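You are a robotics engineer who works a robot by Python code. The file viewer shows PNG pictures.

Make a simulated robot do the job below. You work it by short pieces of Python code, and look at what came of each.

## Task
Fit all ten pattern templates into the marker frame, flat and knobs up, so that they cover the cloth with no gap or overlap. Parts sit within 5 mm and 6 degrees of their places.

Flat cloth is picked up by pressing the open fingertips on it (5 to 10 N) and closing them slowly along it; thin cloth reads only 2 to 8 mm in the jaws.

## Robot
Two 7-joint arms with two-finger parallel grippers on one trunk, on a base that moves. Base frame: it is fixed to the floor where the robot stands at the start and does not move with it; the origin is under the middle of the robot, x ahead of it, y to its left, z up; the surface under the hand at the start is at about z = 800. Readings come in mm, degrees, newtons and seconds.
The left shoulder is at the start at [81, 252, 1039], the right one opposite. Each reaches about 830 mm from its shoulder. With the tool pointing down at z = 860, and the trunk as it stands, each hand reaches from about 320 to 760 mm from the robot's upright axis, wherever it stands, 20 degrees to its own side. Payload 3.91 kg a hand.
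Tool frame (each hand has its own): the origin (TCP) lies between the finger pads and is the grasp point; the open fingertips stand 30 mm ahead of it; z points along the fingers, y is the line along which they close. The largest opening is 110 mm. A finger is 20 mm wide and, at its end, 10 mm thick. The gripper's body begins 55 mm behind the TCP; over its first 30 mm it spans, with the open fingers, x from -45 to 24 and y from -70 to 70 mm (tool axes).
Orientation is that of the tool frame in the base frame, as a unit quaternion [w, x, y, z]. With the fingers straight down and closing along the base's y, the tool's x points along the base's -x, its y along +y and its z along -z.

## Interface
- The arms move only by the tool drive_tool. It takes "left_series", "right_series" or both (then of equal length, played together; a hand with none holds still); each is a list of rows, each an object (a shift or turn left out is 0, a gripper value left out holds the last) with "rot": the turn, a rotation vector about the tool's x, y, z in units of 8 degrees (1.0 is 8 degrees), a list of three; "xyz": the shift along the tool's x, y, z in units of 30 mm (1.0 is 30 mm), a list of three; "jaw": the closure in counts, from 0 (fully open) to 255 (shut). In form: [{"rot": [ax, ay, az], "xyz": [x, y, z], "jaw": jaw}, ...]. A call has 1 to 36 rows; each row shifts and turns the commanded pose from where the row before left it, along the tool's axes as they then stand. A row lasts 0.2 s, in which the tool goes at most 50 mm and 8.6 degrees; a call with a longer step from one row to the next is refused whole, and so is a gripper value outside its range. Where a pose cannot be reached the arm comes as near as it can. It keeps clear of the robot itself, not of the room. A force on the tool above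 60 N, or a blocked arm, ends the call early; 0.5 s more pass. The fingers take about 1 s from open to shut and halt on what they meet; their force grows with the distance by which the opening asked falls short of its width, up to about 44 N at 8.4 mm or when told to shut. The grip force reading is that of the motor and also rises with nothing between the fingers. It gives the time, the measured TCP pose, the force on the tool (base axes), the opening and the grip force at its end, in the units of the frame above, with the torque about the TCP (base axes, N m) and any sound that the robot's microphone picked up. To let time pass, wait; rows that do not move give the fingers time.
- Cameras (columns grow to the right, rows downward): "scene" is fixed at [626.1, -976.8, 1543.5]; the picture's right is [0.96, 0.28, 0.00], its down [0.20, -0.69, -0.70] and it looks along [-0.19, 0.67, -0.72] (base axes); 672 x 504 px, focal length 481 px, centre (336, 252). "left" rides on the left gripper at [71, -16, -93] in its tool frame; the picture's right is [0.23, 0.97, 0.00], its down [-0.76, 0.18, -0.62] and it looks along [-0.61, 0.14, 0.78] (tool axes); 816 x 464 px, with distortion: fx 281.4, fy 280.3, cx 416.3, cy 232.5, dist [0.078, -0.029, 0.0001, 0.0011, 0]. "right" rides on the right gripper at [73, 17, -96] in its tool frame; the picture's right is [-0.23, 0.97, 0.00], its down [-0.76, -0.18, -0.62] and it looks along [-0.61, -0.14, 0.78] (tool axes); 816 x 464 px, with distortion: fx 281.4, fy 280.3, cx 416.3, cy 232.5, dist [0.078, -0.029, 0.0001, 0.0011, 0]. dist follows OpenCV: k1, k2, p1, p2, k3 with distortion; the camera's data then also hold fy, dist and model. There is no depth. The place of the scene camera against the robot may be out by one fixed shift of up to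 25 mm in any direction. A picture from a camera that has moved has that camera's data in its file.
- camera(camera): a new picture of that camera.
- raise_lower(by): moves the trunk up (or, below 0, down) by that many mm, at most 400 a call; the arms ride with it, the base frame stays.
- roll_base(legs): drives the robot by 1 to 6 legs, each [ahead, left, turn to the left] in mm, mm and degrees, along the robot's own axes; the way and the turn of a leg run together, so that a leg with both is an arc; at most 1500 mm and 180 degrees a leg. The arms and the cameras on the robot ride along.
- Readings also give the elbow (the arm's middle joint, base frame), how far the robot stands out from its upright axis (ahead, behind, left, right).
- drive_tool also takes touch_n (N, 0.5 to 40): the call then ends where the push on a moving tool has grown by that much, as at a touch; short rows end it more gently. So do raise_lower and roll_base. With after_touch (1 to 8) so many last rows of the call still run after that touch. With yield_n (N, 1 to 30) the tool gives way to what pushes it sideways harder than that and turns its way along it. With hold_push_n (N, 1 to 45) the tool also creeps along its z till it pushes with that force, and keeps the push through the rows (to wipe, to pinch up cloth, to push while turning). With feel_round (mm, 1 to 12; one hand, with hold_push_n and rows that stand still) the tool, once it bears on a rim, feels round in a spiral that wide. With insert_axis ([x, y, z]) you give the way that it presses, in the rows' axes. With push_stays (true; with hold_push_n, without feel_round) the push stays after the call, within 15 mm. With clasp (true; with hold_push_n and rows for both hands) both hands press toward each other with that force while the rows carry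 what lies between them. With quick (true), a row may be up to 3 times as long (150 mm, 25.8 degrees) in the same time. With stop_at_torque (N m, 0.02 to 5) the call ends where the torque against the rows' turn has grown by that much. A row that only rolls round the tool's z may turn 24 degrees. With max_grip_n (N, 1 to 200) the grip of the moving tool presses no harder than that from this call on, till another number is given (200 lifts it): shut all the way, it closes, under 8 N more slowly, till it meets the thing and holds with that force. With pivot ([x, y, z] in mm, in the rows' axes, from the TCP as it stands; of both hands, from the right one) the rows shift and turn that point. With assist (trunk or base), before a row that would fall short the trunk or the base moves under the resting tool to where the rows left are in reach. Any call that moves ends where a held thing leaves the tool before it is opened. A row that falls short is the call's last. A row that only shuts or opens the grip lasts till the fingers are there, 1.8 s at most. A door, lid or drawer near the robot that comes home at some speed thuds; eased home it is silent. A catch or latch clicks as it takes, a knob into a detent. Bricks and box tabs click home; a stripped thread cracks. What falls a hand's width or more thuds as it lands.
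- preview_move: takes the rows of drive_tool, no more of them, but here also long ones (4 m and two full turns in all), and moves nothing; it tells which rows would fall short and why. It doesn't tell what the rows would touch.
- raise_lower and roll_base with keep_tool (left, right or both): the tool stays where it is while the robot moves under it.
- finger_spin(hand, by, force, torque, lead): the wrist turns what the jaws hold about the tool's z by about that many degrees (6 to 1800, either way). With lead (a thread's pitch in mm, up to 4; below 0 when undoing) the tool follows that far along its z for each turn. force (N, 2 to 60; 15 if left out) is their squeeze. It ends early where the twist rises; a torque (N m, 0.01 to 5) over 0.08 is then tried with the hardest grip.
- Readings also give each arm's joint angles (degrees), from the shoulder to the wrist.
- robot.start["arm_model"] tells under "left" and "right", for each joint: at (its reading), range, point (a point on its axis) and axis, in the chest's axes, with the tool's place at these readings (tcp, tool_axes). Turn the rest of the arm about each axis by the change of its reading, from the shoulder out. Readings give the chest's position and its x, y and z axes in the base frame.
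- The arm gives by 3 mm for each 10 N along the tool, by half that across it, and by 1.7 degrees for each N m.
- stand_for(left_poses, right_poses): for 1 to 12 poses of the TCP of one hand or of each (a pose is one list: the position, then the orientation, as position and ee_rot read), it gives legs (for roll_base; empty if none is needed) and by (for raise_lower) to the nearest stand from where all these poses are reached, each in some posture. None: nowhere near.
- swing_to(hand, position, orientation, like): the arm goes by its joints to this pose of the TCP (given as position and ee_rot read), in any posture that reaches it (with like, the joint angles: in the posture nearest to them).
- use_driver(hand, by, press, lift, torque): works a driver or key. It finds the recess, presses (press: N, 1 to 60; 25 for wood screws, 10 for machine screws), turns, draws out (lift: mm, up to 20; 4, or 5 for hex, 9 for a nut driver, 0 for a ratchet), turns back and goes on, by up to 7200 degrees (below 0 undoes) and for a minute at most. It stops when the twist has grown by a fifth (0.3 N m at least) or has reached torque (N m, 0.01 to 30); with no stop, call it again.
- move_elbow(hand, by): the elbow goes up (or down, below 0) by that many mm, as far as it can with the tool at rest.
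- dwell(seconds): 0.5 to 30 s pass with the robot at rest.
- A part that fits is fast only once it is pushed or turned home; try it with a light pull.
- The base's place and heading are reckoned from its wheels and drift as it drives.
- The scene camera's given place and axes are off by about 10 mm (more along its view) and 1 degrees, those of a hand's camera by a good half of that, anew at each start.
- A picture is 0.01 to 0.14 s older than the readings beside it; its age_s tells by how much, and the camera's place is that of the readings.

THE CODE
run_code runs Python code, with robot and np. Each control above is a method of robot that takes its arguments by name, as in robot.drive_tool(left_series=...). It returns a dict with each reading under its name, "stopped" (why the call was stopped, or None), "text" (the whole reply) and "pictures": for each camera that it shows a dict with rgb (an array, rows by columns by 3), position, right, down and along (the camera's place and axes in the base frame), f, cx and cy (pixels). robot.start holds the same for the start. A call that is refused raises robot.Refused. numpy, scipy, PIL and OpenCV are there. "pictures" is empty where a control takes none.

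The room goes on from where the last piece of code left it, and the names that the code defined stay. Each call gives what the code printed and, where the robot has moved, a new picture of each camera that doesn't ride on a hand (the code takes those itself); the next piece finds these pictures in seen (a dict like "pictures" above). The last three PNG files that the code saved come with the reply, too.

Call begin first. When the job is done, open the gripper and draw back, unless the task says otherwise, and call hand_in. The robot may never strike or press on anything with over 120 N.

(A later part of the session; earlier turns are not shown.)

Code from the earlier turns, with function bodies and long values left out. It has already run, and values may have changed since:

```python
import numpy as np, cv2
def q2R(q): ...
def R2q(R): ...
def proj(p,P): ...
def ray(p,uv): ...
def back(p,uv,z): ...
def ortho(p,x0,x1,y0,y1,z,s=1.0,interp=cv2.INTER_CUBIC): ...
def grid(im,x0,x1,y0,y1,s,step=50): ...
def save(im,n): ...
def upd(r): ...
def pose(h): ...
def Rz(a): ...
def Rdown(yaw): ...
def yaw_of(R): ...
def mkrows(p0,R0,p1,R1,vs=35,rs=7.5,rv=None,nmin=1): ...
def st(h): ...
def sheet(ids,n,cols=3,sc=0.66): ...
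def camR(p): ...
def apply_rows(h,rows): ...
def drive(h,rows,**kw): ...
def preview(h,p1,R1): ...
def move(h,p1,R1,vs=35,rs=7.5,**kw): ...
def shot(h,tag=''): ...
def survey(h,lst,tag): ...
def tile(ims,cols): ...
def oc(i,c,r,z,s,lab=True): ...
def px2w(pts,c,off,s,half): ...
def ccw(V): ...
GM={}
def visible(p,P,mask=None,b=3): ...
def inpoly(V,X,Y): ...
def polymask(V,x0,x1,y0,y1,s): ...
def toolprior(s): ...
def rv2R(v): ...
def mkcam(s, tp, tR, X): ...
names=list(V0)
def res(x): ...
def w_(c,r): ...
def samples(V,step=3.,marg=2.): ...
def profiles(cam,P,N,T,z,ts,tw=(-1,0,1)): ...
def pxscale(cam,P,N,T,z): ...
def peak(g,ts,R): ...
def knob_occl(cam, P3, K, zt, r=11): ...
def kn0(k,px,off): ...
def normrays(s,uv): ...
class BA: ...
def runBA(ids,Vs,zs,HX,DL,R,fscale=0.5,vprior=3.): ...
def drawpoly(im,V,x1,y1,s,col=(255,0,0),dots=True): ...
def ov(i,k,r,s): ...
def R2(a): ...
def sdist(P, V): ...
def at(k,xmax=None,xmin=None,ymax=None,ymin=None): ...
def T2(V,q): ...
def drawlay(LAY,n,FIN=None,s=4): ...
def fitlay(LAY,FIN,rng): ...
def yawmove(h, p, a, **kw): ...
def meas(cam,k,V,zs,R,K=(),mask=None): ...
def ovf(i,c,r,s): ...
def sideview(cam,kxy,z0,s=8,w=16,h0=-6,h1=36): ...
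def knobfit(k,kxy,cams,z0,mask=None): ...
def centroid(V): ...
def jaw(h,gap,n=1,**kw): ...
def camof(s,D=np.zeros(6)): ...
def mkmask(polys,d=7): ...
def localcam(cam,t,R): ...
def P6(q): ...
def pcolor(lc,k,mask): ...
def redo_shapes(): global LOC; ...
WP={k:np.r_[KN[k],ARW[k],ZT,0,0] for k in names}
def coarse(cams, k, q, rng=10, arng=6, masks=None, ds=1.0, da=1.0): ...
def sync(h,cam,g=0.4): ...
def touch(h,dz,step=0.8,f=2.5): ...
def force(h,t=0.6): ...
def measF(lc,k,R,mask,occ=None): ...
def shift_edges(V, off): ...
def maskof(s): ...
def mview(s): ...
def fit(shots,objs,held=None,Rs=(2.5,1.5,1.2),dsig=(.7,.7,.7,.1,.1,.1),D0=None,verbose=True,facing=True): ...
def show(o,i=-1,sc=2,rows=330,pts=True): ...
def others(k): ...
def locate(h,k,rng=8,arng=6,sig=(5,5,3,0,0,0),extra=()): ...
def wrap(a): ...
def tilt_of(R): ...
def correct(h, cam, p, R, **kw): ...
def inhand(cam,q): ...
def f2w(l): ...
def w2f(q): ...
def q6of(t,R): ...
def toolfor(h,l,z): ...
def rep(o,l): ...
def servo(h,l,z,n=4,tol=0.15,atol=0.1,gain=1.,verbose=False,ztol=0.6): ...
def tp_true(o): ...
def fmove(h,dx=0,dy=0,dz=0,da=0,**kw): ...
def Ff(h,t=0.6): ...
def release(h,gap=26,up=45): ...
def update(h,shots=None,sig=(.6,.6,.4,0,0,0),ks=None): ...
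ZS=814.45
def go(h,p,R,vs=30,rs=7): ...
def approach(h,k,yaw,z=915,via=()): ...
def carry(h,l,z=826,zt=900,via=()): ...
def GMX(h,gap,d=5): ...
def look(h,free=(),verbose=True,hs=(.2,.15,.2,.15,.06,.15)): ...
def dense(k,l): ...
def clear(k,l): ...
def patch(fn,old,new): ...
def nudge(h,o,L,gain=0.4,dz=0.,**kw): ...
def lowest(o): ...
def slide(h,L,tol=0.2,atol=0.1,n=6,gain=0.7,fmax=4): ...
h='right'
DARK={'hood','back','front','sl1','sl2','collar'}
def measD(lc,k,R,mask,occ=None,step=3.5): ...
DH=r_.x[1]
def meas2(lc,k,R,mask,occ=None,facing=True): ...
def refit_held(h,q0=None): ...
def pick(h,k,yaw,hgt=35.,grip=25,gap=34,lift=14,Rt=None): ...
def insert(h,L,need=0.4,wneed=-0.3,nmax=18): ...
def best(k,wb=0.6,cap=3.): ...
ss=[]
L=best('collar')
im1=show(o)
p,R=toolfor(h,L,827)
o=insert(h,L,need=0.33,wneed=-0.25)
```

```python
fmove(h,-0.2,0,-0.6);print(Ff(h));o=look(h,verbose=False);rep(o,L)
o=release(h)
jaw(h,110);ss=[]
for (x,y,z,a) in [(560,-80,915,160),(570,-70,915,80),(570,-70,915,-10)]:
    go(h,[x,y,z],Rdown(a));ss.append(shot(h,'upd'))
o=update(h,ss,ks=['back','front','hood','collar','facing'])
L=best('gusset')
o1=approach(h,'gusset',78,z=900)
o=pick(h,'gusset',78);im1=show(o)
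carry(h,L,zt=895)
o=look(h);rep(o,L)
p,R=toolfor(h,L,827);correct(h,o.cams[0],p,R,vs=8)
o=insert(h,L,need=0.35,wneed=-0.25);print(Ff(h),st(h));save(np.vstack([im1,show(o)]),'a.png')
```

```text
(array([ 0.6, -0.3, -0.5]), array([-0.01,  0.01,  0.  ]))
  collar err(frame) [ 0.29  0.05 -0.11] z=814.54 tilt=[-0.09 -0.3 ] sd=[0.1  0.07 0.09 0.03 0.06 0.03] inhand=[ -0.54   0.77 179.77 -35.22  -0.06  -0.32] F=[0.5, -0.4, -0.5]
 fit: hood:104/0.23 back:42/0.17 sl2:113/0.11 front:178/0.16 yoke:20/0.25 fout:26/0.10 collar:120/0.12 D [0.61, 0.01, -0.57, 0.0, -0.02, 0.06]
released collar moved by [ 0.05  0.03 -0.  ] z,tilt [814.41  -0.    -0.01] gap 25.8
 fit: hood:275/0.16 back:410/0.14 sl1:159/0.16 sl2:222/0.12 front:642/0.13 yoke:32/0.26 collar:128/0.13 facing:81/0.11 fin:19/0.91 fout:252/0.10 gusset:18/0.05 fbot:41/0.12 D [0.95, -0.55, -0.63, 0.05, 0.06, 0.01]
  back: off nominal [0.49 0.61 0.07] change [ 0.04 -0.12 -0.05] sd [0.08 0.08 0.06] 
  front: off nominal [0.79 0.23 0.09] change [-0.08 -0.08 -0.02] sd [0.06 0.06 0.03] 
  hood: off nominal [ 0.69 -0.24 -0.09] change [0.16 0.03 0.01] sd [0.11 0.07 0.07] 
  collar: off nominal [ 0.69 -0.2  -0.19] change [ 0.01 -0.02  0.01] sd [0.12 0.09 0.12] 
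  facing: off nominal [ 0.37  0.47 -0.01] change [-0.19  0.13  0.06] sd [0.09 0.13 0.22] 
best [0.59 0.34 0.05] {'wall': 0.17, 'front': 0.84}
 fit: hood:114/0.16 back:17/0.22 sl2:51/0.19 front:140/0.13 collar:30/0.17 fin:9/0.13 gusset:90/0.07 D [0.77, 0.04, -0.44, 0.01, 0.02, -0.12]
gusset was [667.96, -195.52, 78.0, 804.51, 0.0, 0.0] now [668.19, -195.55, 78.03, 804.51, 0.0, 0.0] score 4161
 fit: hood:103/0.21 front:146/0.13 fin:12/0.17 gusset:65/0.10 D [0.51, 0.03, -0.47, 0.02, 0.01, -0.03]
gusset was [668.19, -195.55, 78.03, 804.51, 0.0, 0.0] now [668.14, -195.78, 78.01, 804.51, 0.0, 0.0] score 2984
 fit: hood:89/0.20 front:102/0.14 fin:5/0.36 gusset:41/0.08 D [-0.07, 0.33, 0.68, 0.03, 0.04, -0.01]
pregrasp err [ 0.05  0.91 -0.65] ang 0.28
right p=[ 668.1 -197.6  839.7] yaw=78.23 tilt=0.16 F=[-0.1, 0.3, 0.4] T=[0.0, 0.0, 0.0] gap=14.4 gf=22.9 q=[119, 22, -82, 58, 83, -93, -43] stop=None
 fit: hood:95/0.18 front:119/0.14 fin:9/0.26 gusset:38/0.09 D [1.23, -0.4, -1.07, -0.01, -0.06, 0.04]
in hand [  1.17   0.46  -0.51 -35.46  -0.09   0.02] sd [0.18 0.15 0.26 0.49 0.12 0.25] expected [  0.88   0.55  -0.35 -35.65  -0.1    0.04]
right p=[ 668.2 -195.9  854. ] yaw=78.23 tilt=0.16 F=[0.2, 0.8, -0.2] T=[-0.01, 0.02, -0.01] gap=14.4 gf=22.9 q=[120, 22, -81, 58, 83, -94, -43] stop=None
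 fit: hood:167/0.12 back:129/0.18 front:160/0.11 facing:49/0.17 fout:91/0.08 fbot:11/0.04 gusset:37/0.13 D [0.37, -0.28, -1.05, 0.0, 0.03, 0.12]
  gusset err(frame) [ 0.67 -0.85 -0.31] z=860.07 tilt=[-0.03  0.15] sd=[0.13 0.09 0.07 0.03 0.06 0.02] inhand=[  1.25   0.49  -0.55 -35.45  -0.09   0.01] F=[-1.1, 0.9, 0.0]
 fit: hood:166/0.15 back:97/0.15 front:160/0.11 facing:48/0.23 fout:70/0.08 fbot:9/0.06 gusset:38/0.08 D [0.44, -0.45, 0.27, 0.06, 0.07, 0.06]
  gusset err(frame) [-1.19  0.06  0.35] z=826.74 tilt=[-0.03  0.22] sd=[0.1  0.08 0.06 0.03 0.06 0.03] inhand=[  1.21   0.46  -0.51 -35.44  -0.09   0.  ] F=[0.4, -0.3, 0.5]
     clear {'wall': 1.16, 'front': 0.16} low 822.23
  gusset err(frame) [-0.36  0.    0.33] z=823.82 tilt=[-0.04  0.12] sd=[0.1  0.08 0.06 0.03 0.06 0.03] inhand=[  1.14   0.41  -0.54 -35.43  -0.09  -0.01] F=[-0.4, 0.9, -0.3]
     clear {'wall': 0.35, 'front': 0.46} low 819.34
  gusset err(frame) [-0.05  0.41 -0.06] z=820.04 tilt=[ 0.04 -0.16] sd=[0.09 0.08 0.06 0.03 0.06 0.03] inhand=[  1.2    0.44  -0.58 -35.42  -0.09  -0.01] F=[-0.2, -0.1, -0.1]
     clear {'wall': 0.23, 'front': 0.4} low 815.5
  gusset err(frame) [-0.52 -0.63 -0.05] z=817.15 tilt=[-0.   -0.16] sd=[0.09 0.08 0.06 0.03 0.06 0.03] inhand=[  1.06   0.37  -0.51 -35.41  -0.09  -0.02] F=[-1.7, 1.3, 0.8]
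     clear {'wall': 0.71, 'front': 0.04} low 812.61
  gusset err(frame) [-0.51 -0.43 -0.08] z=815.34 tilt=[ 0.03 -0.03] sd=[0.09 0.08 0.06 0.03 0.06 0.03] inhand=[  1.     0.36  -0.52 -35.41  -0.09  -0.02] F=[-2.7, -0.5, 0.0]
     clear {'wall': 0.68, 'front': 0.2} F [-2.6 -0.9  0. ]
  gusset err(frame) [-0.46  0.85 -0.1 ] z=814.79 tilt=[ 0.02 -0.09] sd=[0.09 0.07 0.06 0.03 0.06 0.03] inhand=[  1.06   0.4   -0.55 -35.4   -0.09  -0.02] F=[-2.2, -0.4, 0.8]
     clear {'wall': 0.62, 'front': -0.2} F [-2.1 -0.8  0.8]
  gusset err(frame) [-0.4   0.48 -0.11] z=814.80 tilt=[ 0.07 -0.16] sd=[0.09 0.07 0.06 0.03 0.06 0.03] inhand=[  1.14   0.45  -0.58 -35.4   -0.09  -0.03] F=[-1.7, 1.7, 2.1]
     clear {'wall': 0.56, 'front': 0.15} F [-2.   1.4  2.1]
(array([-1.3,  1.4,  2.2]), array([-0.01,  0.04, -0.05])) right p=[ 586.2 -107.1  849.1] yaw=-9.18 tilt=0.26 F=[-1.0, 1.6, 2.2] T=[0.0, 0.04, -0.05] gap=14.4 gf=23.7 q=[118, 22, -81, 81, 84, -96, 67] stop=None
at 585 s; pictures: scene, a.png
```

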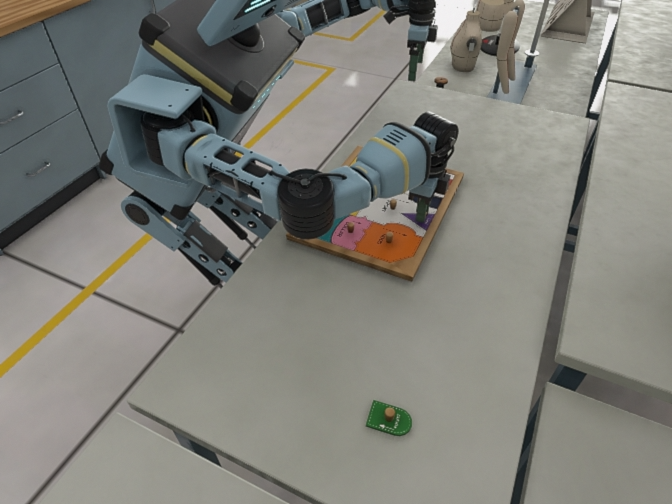

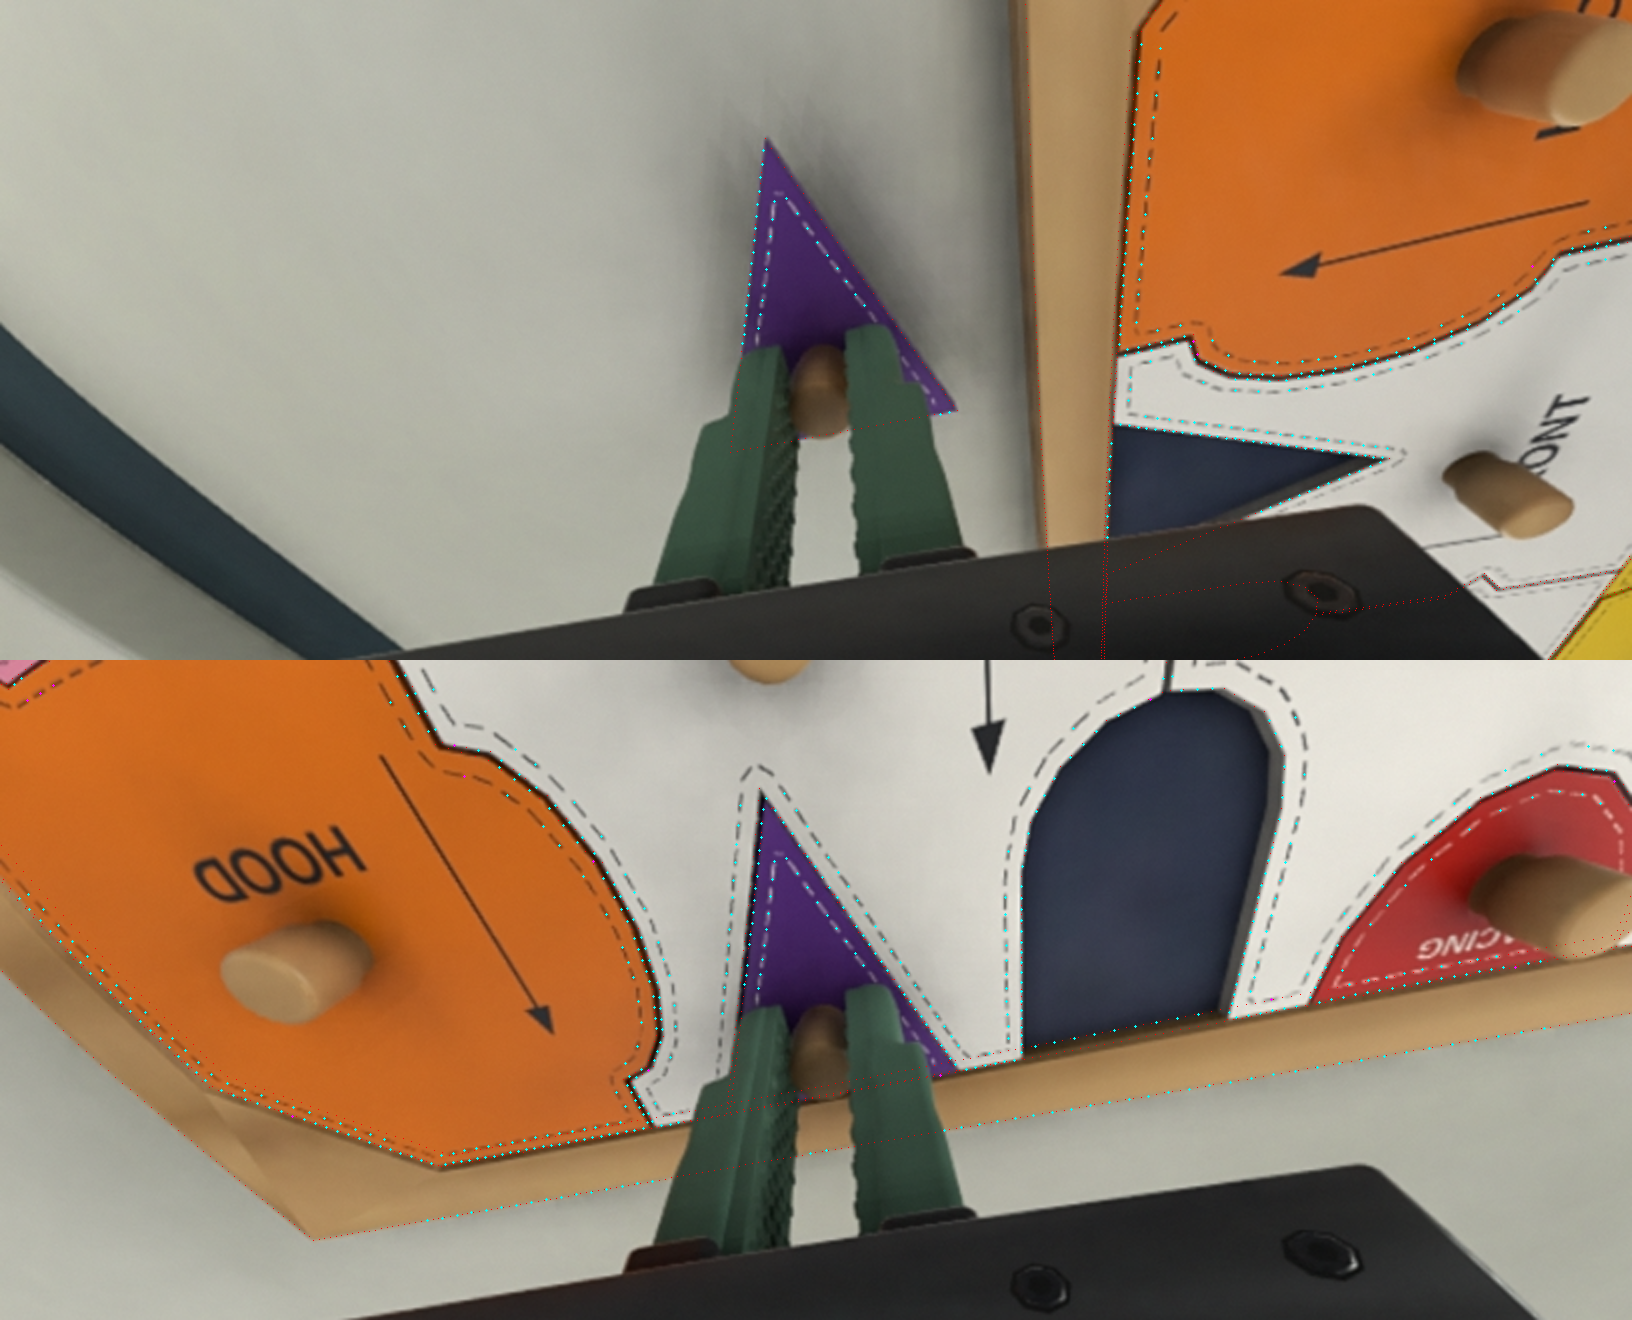

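```python
fmove(h,-0.2,0,0.3)
o=release(h)
jaw(h,110);ss=[]
for (x,y,z,a) in [(575,-40,915,-10),(580,-30,915,80),(570,-30,915,165)]:
    go(h,[x,y,z],Rdown(a));ss.append(shot(h,'upd'))
o=update(h,ss,ks=['back','front','hood','gusset','facing']);im0=show(o,2,pts=False)
L=best('pocket')
o1=approach(h,'pocket',-3,z=900,via=[(580,-300,915,80)])
o=pick(h,'pocket',-3);im1=show(o)
carry(h,L,zt=895,via=[(590,-300,80)])
o=look(h);rep(o,L)
p,R=toolfor(h,L,827);correct(h,o.cams[0],p,R,vs=8)
o=look(h);rep(o,L)
save(np.vstack([im0,im1,show(o)]),'a.png')
```

```text
fit: hood:158/0.17 back:81/0.17 front:145/0.16 facing:40/0.20 fout:45/0.11 fbot:9/0.12 gusset:32/0.19 D [0.69, -0.53, -0.65, 0.08, 0.05, 0.05]
released gusset moved by [-0.03 -0.17 -0.07] z,tilt [814.47  -0.01   0.  ] gap 25.9
 fit: hood:298/0.14 back:598/0.13 front:619/0.12 gusset:111/0.13 collar:133/0.12 facing:96/0.08 fout:250/0.13 fbot:9/0.09 sl1:213/0.17 sl2:137/0.10 yoke:34/0.14 fin:9/0.82 D [0.13, 0.05, -0.57, 0.06, -0.06, -0.05]
  back: off nominal [0.52 0.62 0.06] change [ 0.03  0.01 -0.  ] sd [0.07 0.07 0.04] 
  front: off nominal [0.74 0.35 0.16] change [-0.05  0.12  0.08] sd [0.06 0.06 0.03] 
  hood: off nominal [ 0.8  -0.13 -0.06] change [0.11 0.11 0.04] sd [0.08 0.07 0.07] 
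  gusset: off nominal [0.32 0.75 0.08] change [0.13 0.35 0.25] sd [0.09 0.09 0.15] 
  facing: off nominal [ 0.41  0.47 -0.03] change [ 0.04 -0.   -0.02] sd [0.08 0.12 0.2 ] 
best [0.57 0.59 0.08] {'wall': 0.21, 'back': 0.77, 'front': 0.79}
 fit: pocket:96/0.13 D [-0.0, 0.0, -0.09, 0.0, -0.01, -0.0]
pocket was [611.09, -597.37, 177.7, 804.51, 0.0, 0.0] now [610.26, -596.51, 177.88, 804.51, 0.0, 0.0] score 3978
 fit: pocket:76/0.11 D [-0.03, 0.01, 0.49, 0.0, -0.02, 0.0]
pocket was [610.26, -596.51, 177.88, 804.51, 0.0, 0.0] now [610.73, -596.1, 177.79, 804.51, 0.0, 0.0] score 3107
 fit: pocket:50/0.13 D [-0.22, 0.29, 0.78, 0.0, -0.02, -0.0]
pregrasp err [-0.61 -0.16  0.38] ang 0.4
right p=[ 612.6 -596.8  839.2] yaw=-2.86 tilt=0.34 F=[0.0, 0.1, 0.4] T=[0.0, -0.01, -0.04] gap=14.1 gf=23.6 q=[118, 47, -76, 30, 79, -92, -15] stop=None
 fit: pocket:47/0.09 D [0.0, 0.0, 0.0, -0.0, -0.0, -0.0]
in hand [  -0.37    0.6  -179.49  -34.85   -0.1    -0.29] sd [0.13 0.11 0.3  0.29 0.12 0.23] expected [  -0.39    0.55 -179.29  -34.63   -0.1    -0.34]
right p=[ 611.6 -595.8  852.9] yaw=-2.86 tilt=0.34 F=[-0.4, -0.1, -0.5] T=[0.02, 0.0, 0.03] gap=14.1 gf=23.6 q=[120, 47, -76, 30, 79, -94, -15] stop=None
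 fit: hood:133/0.12 back:136/0.18 sl2:36/0.23 front:220/0.11 yoke:15/0.13 gusset:47/0.08 collar:93/0.14 facing:36/0.16 fin:5/0.34 fout:37/0.07 pocket:47/0.08 D [-0.35, 0.56, 0.08, 0.03, 0.03, 0.04]
  pocket err(frame) [-0.95  0.15 -0.01] z=860.90 tilt=[-0.1   0.02] sd=[0.08 0.09 0.08 0.03 0.04 0.02] inhand=[  -0.35    0.65 -179.51  -34.86   -0.1    -0.27] F=[0.4, -0.5, -0.3]
 fit: hood:102/0.12 back:125/0.18 front:172/0.11 gusset:39/0.10 collar:39/0.18 facing:37/0.15 fout:23/0.05 pocket:47/0.18 D [-0.19, 0.82, -0.36, 0.01, -0.03, 0.09]
  pocket err(frame) [-0.9  -0.01 -0.13] z=825.43 tilt=[-0.09 -0.02] sd=[0.07 0.08 0.06 0.03 0.05 0.03] inhand=[  -0.34    0.71 -179.51  -34.88   -0.1    -0.26] F=[-0.4, 0.4, -0.2]
at 621 s; pictures: scene, a.png
```

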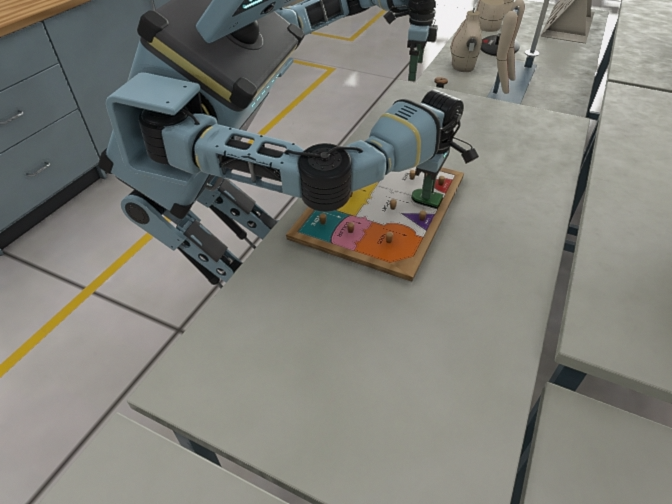

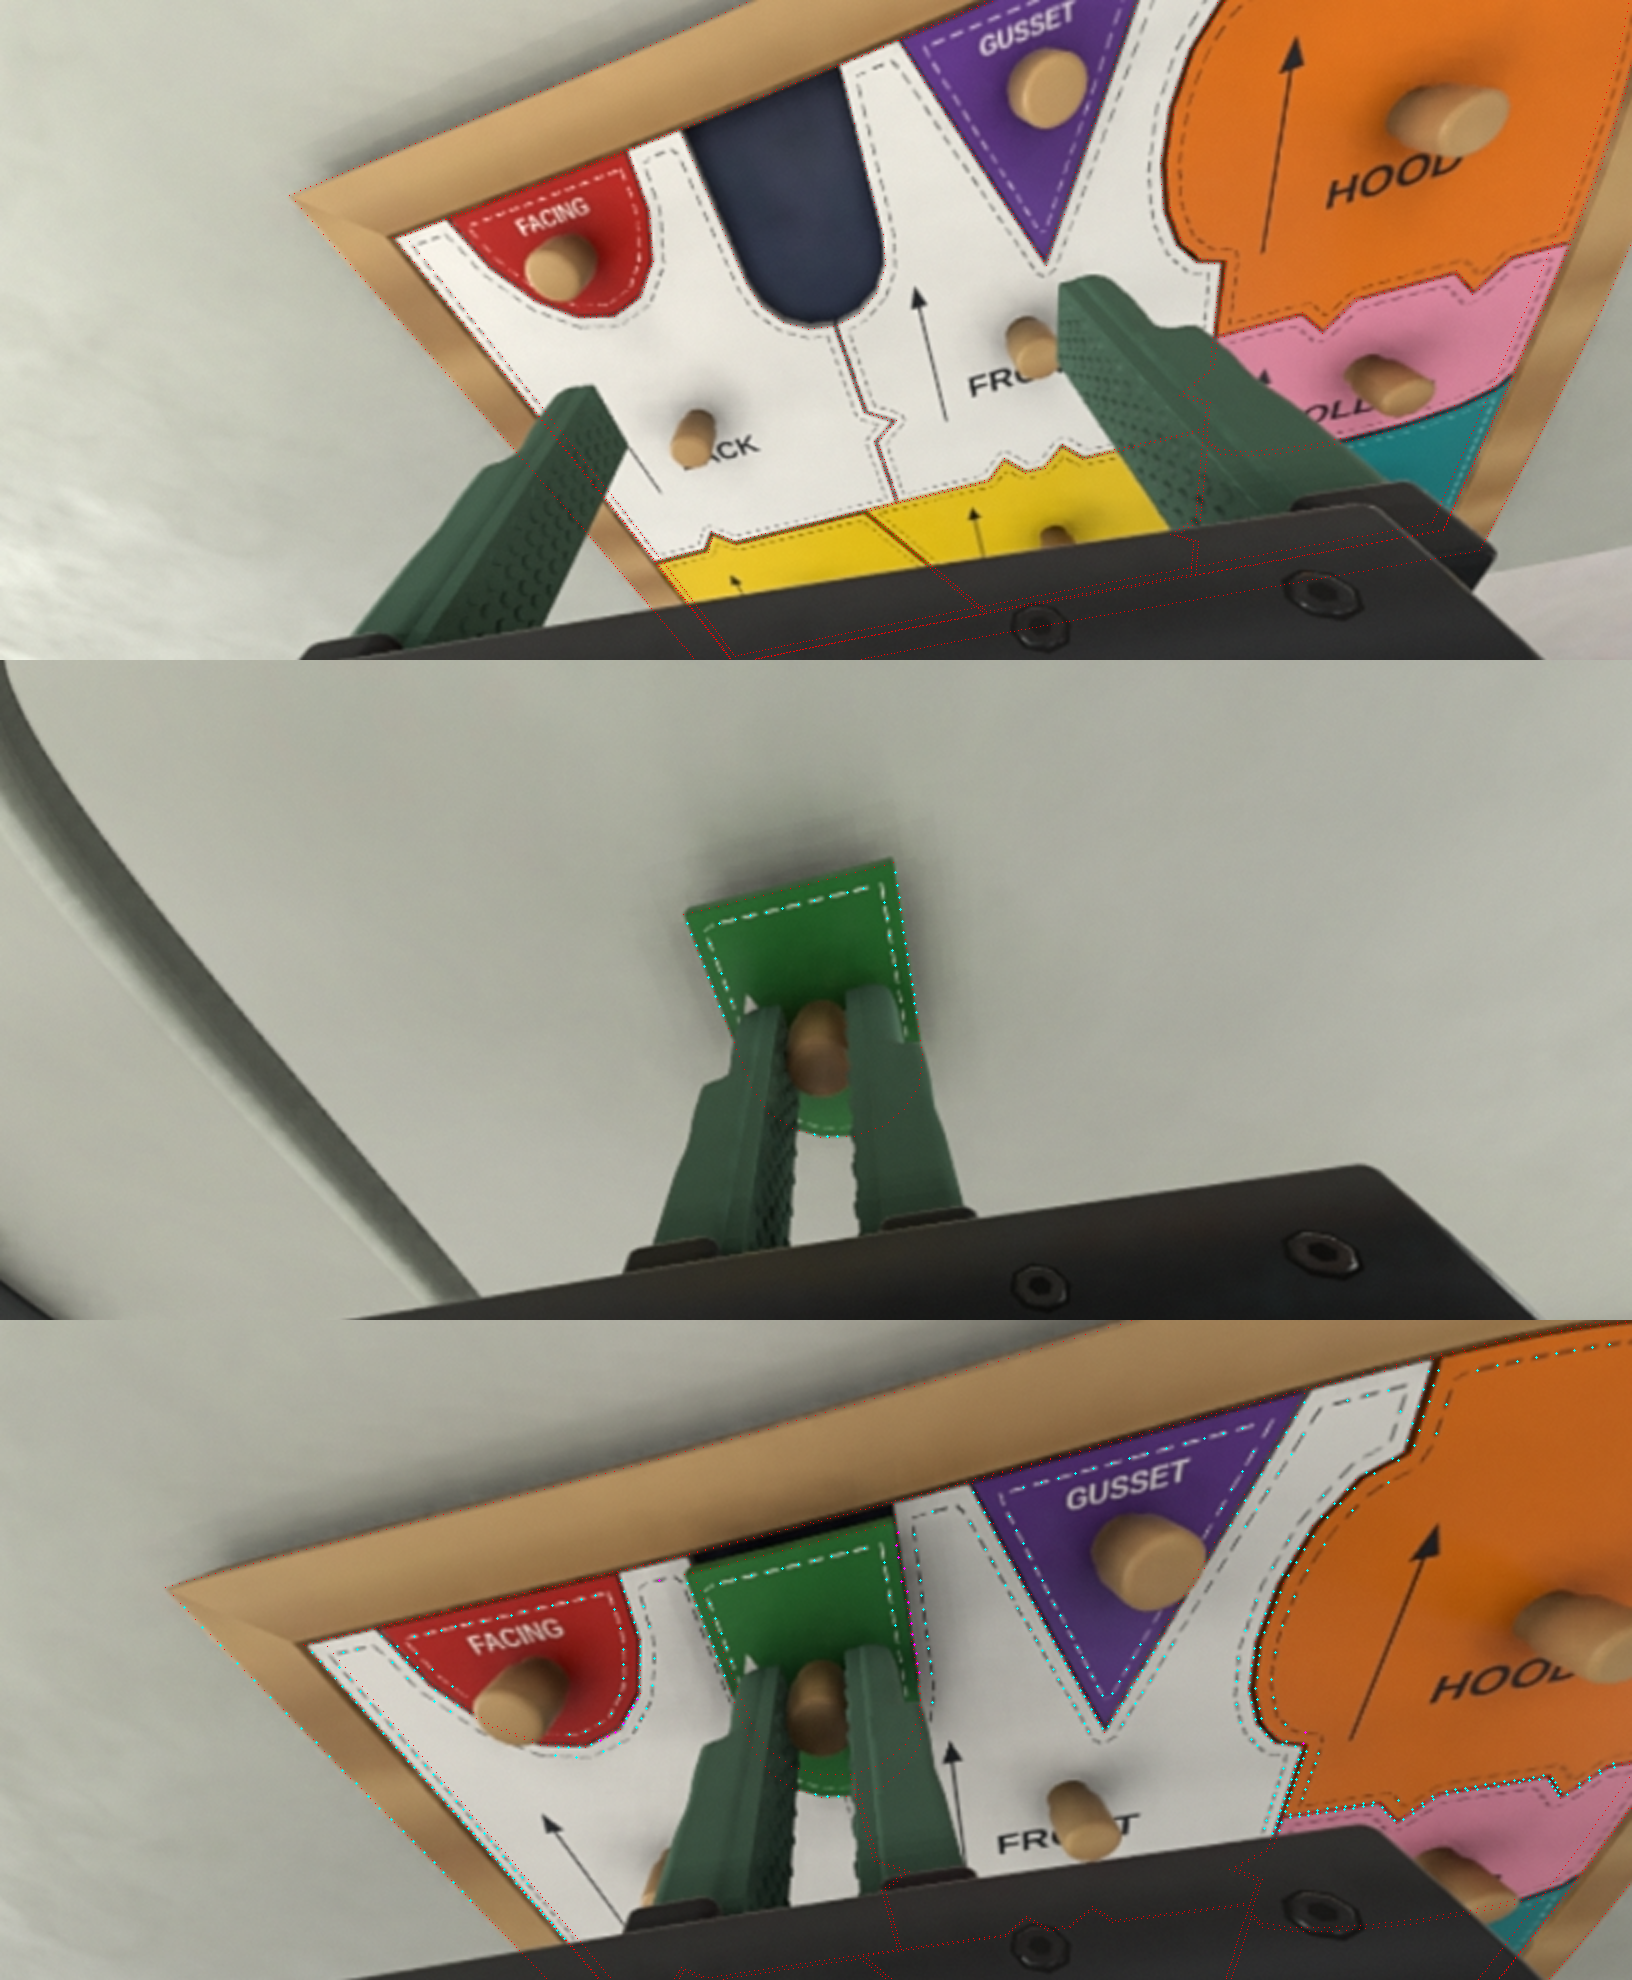

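```python
o=insert(h,L,need=0.35,wneed=-0.3);print(Ff(h),st(h));save(show(o),'a.png')
```

```text
fit: hood:102/0.12 back:125/0.17 front:172/0.11 gusset:39/0.10 collar:39/0.17 facing:37/0.14 fout:23/0.05 pocket:47/0.16 D [-0.19, 0.82, -0.36, 0.01, -0.04, 0.09]
  pocket err(frame) [-0.9  -0.03 -0.11] z=825.42 tilt=[-0.09 -0.04] sd=[0.07 0.08 0.06 0.03 0.05 0.03] inhand=[  -0.35    0.73 -179.49  -34.89   -0.1    -0.24] F=[-0.4, 0.4, -0.2]
     clear {'wall': 1.07, 'back': -0.1, 'front': -0.03} low 820.96
  pocket err(frame) [ 0.53  0.62 -0.1 ] z=822.71 tilt=[-0.07 -0.09] sd=[0.07 0.08 0.06 0.03 0.05 0.03] inhand=[  -0.35    0.72 -179.48  -34.88   -0.1    -0.22] F=[1.1, -0.3, 0.0]
     clear {'wall': -0.36, 'back': 0.48, 'front': 1.51} low 818.24
  pocket err(frame) [ 0.21 -0.16 -0.06] z=820.18 tilt=[-0.07 -0.07] sd=[0.07 0.08 0.06 0.03 0.05 0.03] inhand=[  -0.34    0.67 -179.44  -34.88   -0.1    -0.21] F=[-0.5, -0.1, -0.8]
     clear {'wall': -0.03, 'back': 1.02, 'front': 0.74} low 815.72
  pocket err(frame) [-0.22  0.08 -0.03] z=816.58 tilt=[-0.03 -0.08] sd=[0.07 0.07 0.06 0.03 0.05 0.03] inhand=[  -0.36    0.63 -179.45  -34.85   -0.1    -0.18] F=[-1.0, 0.1, -0.4]
     clear {'wall': 0.42, 'back': 0.54, 'front': 0.65} low 812.12
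  pocket err(frame) [-0.22  0.1  -0.08] z=815.15 tilt=[-0.07 -0.08] sd=[0.07 0.07 0.06 0.03 0.05 0.03] inhand=[  -0.36    0.65 -179.47  -34.79   -0.1    -0.18] F=[-0.5, -0.2, -1.1]
     clear {'wall': 0.4, 'back': 0.54, 'front': 0.66} F [-0.5 -0.3 -1.1]
  pocket err(frame) [-0.19 -0.49 -0.04] z=814.19 tilt=[ 0.03 -0.09] sd=[0.07 0.07 0.06 0.03 0.05 0.03] inhand=[  -0.38    0.62 -179.45  -34.74   -0.1    -0.16] F=[-0.7, 0.9, 0.7]
     clear {'wall': 0.39, 'back': 0.69, 'front': 0.28} F [-0.8  0.8  0.7]
(array([-1.9,  0.6,  0.5]), array([ 0.06, -0.03,  0.02])) right p=[587.9 -32.3 848.3] yaw=170.13 tilt=0.16 F=[-1.8, 0.9, 0.5] T=[0.05, -0.04, 0.02] gap=14.1 gf=23.7 q=[118, 11, -82, 72, 83, -95, -110] stop=None
at 627 s; pictures: scene, a.png
```

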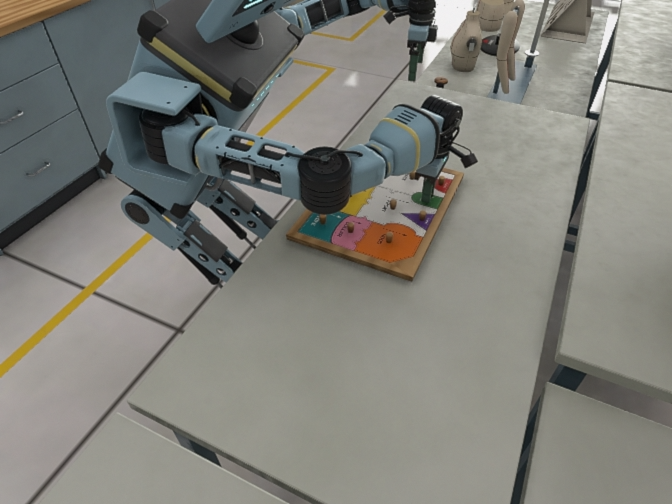

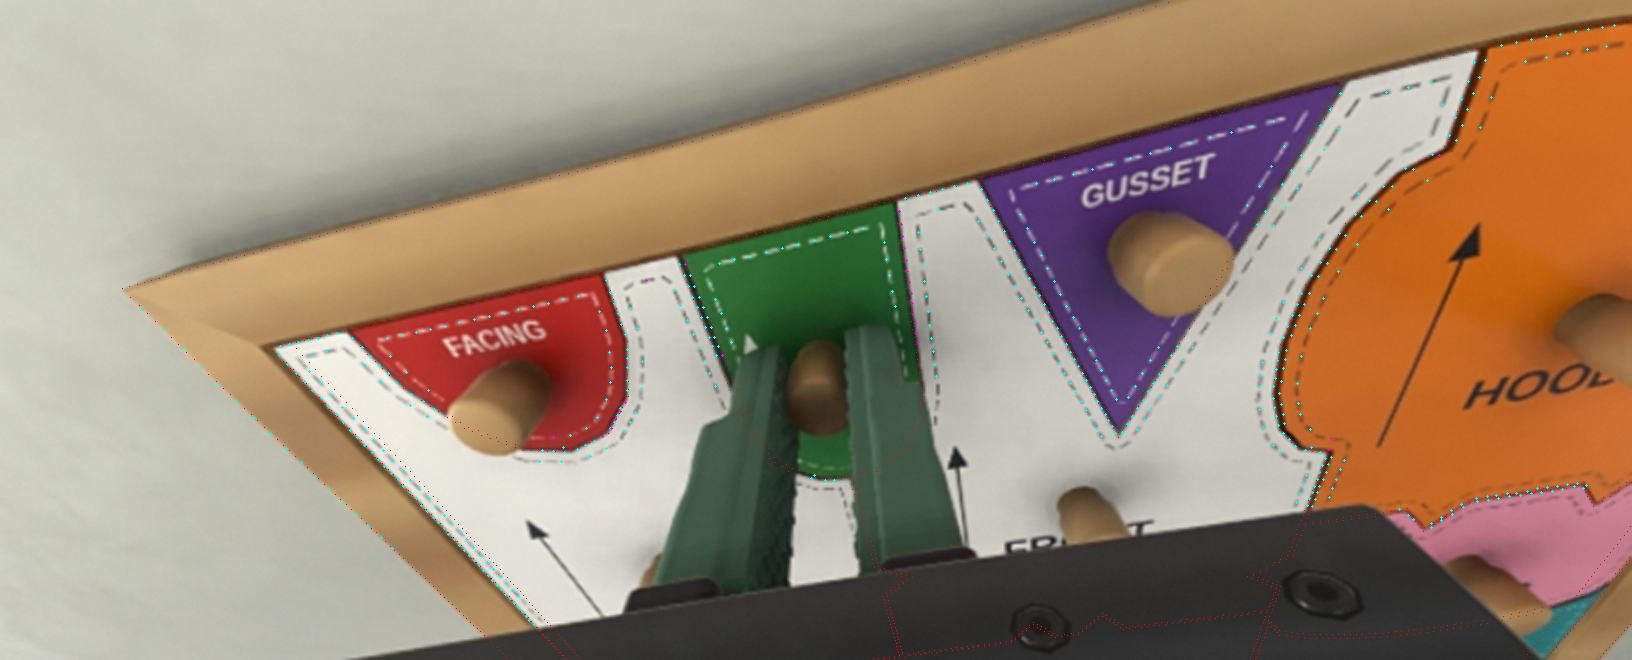

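```python
o=release(h)
jaw(h,110);ss=[]
for (x,y,z,a) in [(580,-20,920,170),(470,40,925,150),(430,-80,925,170),(450,-190,925,110),(540,-190,925,60),(540,-60,925,0),(430,-160,925,-20),(430,20,925,10),(500,-70,990,-10)]:
    go(h,[x,y,z],Rdown(a));ss.append(shot(h,'final'))
o=update(h,ss,sig=(1,1,.7,2,1,1),ks=names)
for k in names: print(k,clear(k,w2f(WP[k])))
acc=[];tF,RF=P6(np.r_[WP['frame'][:3],ZS,0,0]);B=(-160,160,-210,210)
for c in o.cams:
    lc=localcam(c,tF,RF);im=ortho(lc,*B,0,3.5).astype(np.float32)
    c2=dict(lc);c2['rgb']=(1-GM['right']).astype(np.uint8);mk=ortho(c2,*B,0,3.5,cv2.INTER_NEAREST)
    X,Y=np.meshgrid(160-(np.arange(im.shape[0])+.5)/3.5,210-(np.arange(im.shape[1])+.5)/3.5,indexing='ij')
    mk=(mk>0)&(np.hypot(X-lc['position'][0],Y-lc['position'][1])<1.1*lc['position'][2])
    im[~mk]=np.nan;acc.append(im)
import warnings;warnings.simplefilter('ignore')
save(np.nan_to_num(np.nanmedian(acc,0)).astype(np.uint8),'a.png')
```

```text
fit: hood:85/0.15 back:151/0.13 front:177/0.10 gusset:39/0.19 collar:14/0.23 facing:37/0.13 fout:16/0.11 pocket:42/0.23 D [0.07, 0.14, -1.0, -0.05, -0.11, 0.03]
released pocket moved by [ 0.47 -0.37 -0.08] z,tilt [816.07   0.17   0.17] gap 25.5
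 fit: hood:909/0.15 back:1009/0.15 sl1:591/0.12 sl2:1029/0.13 front:1225/0.13 yoke:581/0.22 pocket:240/0.26 gusset:190/0.25 collar:817/0.17 facing:77/0.20 fout:721/0.09 D [-0.68, 0.03, 0.11, -0.04, 0.07, 0.25]
  hood: off nominal [ 0.65 -0.19 -0.08] change [-0.15 -0.06 -0.02] sd [0.09 0.08 0.05] ('z,tilt', array([814.46,  -0.06,  -0.  ]))
  back: off nominal [0.65 0.74 0.04] change [ 0.13  0.12 -0.02] sd [0.1  0.08 0.04] ('z,tilt', array([814.27,   0.15,   0.07]))
  sl1: off nominal [-0.87  0.65 -0.02] change [ 0.04  0.07 -0.01] sd [0.1  0.09 0.05] ('z,tilt', array([814.7 ,   0.25,   0.11]))
  sl2: off nominal [ 0.59  0.33 -0.09] change [ 0.02  0.17 -0.09] sd [0.08 0.08 0.03] ('z,tilt', array([814.39,   0.04,  -0.03]))
  front: off nominal [0.84 0.4  0.06] change [ 0.1   0.05 -0.11] sd [0.08 0.07 0.03] ('z,tilt', array([814.28,  -0.16,   0.02]))
  yoke: off nominal [-0.71 -0.53 -0.  ] change [ 0.09  0.35 -0.06] sd [0.09 0.08 0.06] ('z,tilt', array([814.55,  -0.27,  -0.  ]))
  pocket: off nominal [ 0.6  -0.38 -0.06] change [-0.27 -0.07 -0.02] sd [0.13 0.1  0.18] ('z,tilt', array([816.47,   1.47,  -0.22]))
  gusset: off nominal [-0.04  0.6  -0.12] change [-0.36 -0.14 -0.2 ] sd [0.13 0.11 0.16] ('z,tilt', array([815.35,  -0.87,   0.22]))
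  collar: off nominal [ 0.63 -0.15 -0.24] change [-0.06  0.04 -0.05] sd [0.08 0.07 0.05] ('z,tilt', array([814.38,  -0.09,   0.23]))
  facing: off nominal [ 0.44  0.75 -0.14] change [ 0.03  0.28 -0.11] sd [0.15 0.21 0.31] ('z,tilt', array([814.97,   1.17,   0.31]))
hood {'wall': 0.19, 'front': 0.7, 'collar': 0.6}
back {'wall': -0.09, 'sl1': 1.68, 'front': 1.04, 'facing': 0.64, 'sl2': 0.99, 'pocket': 0.92}
sl1 {'wall': -0.04, 'back': 1.68, 'sl2': 1.95}
sl2 {'wall': 1.24, 'back': 0.99, 'sl1': 1.95, 'front': 0.73, 'yoke': 0.58, 'collar': 1.48}
front {'wall': 0.05, 'back': 1.04, 'sl2': 0.73, 'hood': 0.7, 'collar': 1.2, 'gusset': 0.32, 'pocket': -0.06}
yoke {'wall': 0.2, 'sl2': 0.58, 'collar': 0.91}
pocket {'wall': 0.13, 'back': 0.92, 'front': -0.06}
gusset {'wall': 0.75, 'front': 0.32}
collar {'wall': 0.42, 'front': 1.2, 'yoke': 0.91, 'sl2': 1.48, 'hood': 0.6}
facing {'wall': 0.38, 'back': 0.64}
at 647 s; pictures: scene, a.png
```

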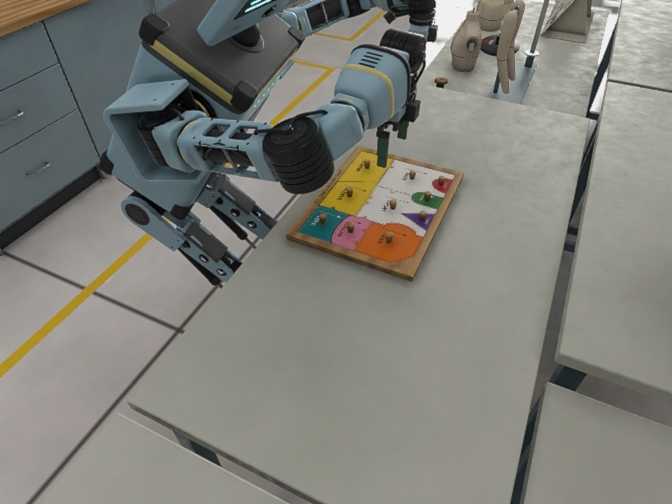

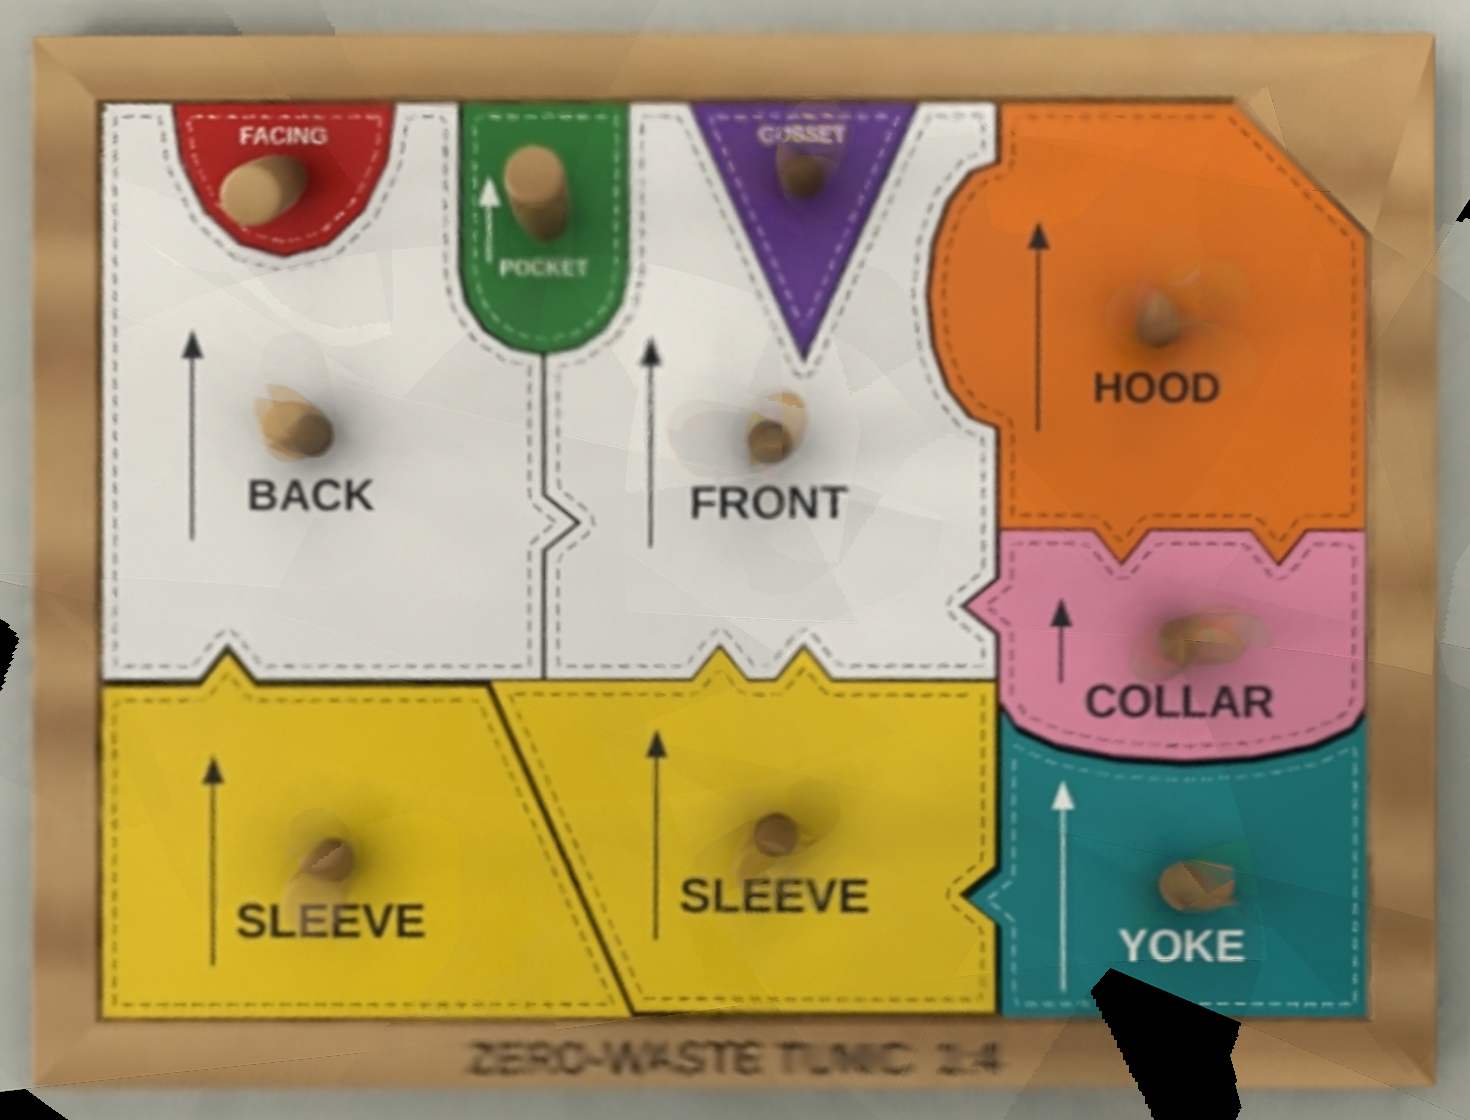

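```python
s2=[]
for (x,y,z,a) in [(590,-32,885,170),(600,-70,885,80),(600,10,885,-95),(600,-32,885,-10),(600,-110,885,170),(610,40,885,170)]:
    if a==-95: go(h,[600,-32,900],Rdown(-10))
    if a==170 and y==-110: go(h,[600,-70,900],Rdown(80))
    if a==170 and y==-32: go(h,[560,-50,930],Rdown(80))
    go(h,[x,y,z],Rdown(a));s2.append(shot(h,'final2'))
go(h,[540,-60,940],Rdown(90))
m2=meas2
def meas2(lc,k,R,mask,occ=None,facing=True):
    if k in DARK: return m2(lc,k,R,mask,occ,facing)
    l2=dict(lc);l2['position']=lc['position']-[0,0,DH];d=measD(l2,k,R,mask,occ)
    if d: d['P']=d['P']+(d['P']-lc['position'][:2])*DH/(lc['position'][2]-DH)
    return d
o=update(h,ss[:6]+s2,sig=(1,1,.7,2,1,1),ks=names)
print({k:o.sd[k][3:].round(2).tolist() for k in ('pocket','gusset','facing')})
save(np.vstack([cv2.resize(x['rgb'][:260],None,fx=2,fy=2,interpolation=cv2.INTER_CUBIC) for x in s2[:3]]),'a.png')
```

```text
fit: hood:1089/0.13 back:1592/0.15 sl1:646/0.13 sl2:770/0.12 front:2064/0.12 pocket:263/0.14 gusset:269/0.08 collar:514/0.15 facing:164/0.09 fout:714/0.09 yoke:127/0.15 D [-0.25, 0.58, -0.21, -0.07, -0.04, -0.05]
  hood: off nominal [ 0.61 -0.16 -0.06] change [-0.04  0.03  0.02] sd [0.07 0.07 0.04] ('z,tilt', array([814.45,  -0.13,  -0.09]))
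  back: off nominal [0.58 0.69 0.01] change [-0.07 -0.05 -0.03] sd [0.07 0.07 0.03] ('z,tilt', array([814.34,   0.09,   0.01]))
  sl1: off nominal [-0.89  0.74 -0.  ] change [-0.02  0.09  0.01] sd [0.09 0.09 0.06] ('z,tilt', array([814.65,   0.21,   0.21]))
  sl2: off nominal [ 0.51  0.41 -0.11] change [-0.07  0.08 -0.02] sd [0.08 0.08 0.05] ('z,tilt', array([814.35,   0.07,   0.02]))
  front: off nominal [0.72 0.4  0.06] change [-0.11  0.    0.  ] sd [0.06 0.07 0.02] ('z,tilt', array([814.31,  -0.11,  -0.01]))
  yoke: off nominal [-0.94 -0.86  0.23] change [-0.24 -0.33  0.23] sd [0.13 0.09 0.11] ('z,tilt', array([814.23,  -0.58,  -0.17]))
  pocket: off nominal [ 0.49  0.03 -0.03] change [-0.12  0.41  0.03] sd [0.08 0.08 0.13] ('z,tilt', array([814.12,  -0.15,  -0.29]))
  gusset: off nominal [0.3  0.63 0.01] change [0.34 0.03 0.14] sd [0.07 0.08 0.09] ('z,tilt', array([814.24,  -0.12,   0.22]))
  collar: off nominal [ 0.57 -0.13 -0.2 ] change [-0.06  0.02  0.04] sd [0.08 0.08 0.06] ('z,tilt', array([814.45,  -0.08,  -0.03]))
  facing: off nominal [ 0.5   0.57 -0.12] change [ 0.06 -0.18  0.02] sd [0.08 0.1  0.16] ('z,tilt', array([814.16,   0.08,  -0.03]))
{'pocket': [0.13, 0.3, 0.26], 'gusset': [0.11, 0.25, 0.2], 'facing': [0.17, 0.31, 0.5]}
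at 675 s; pictures: scene, a.png
```

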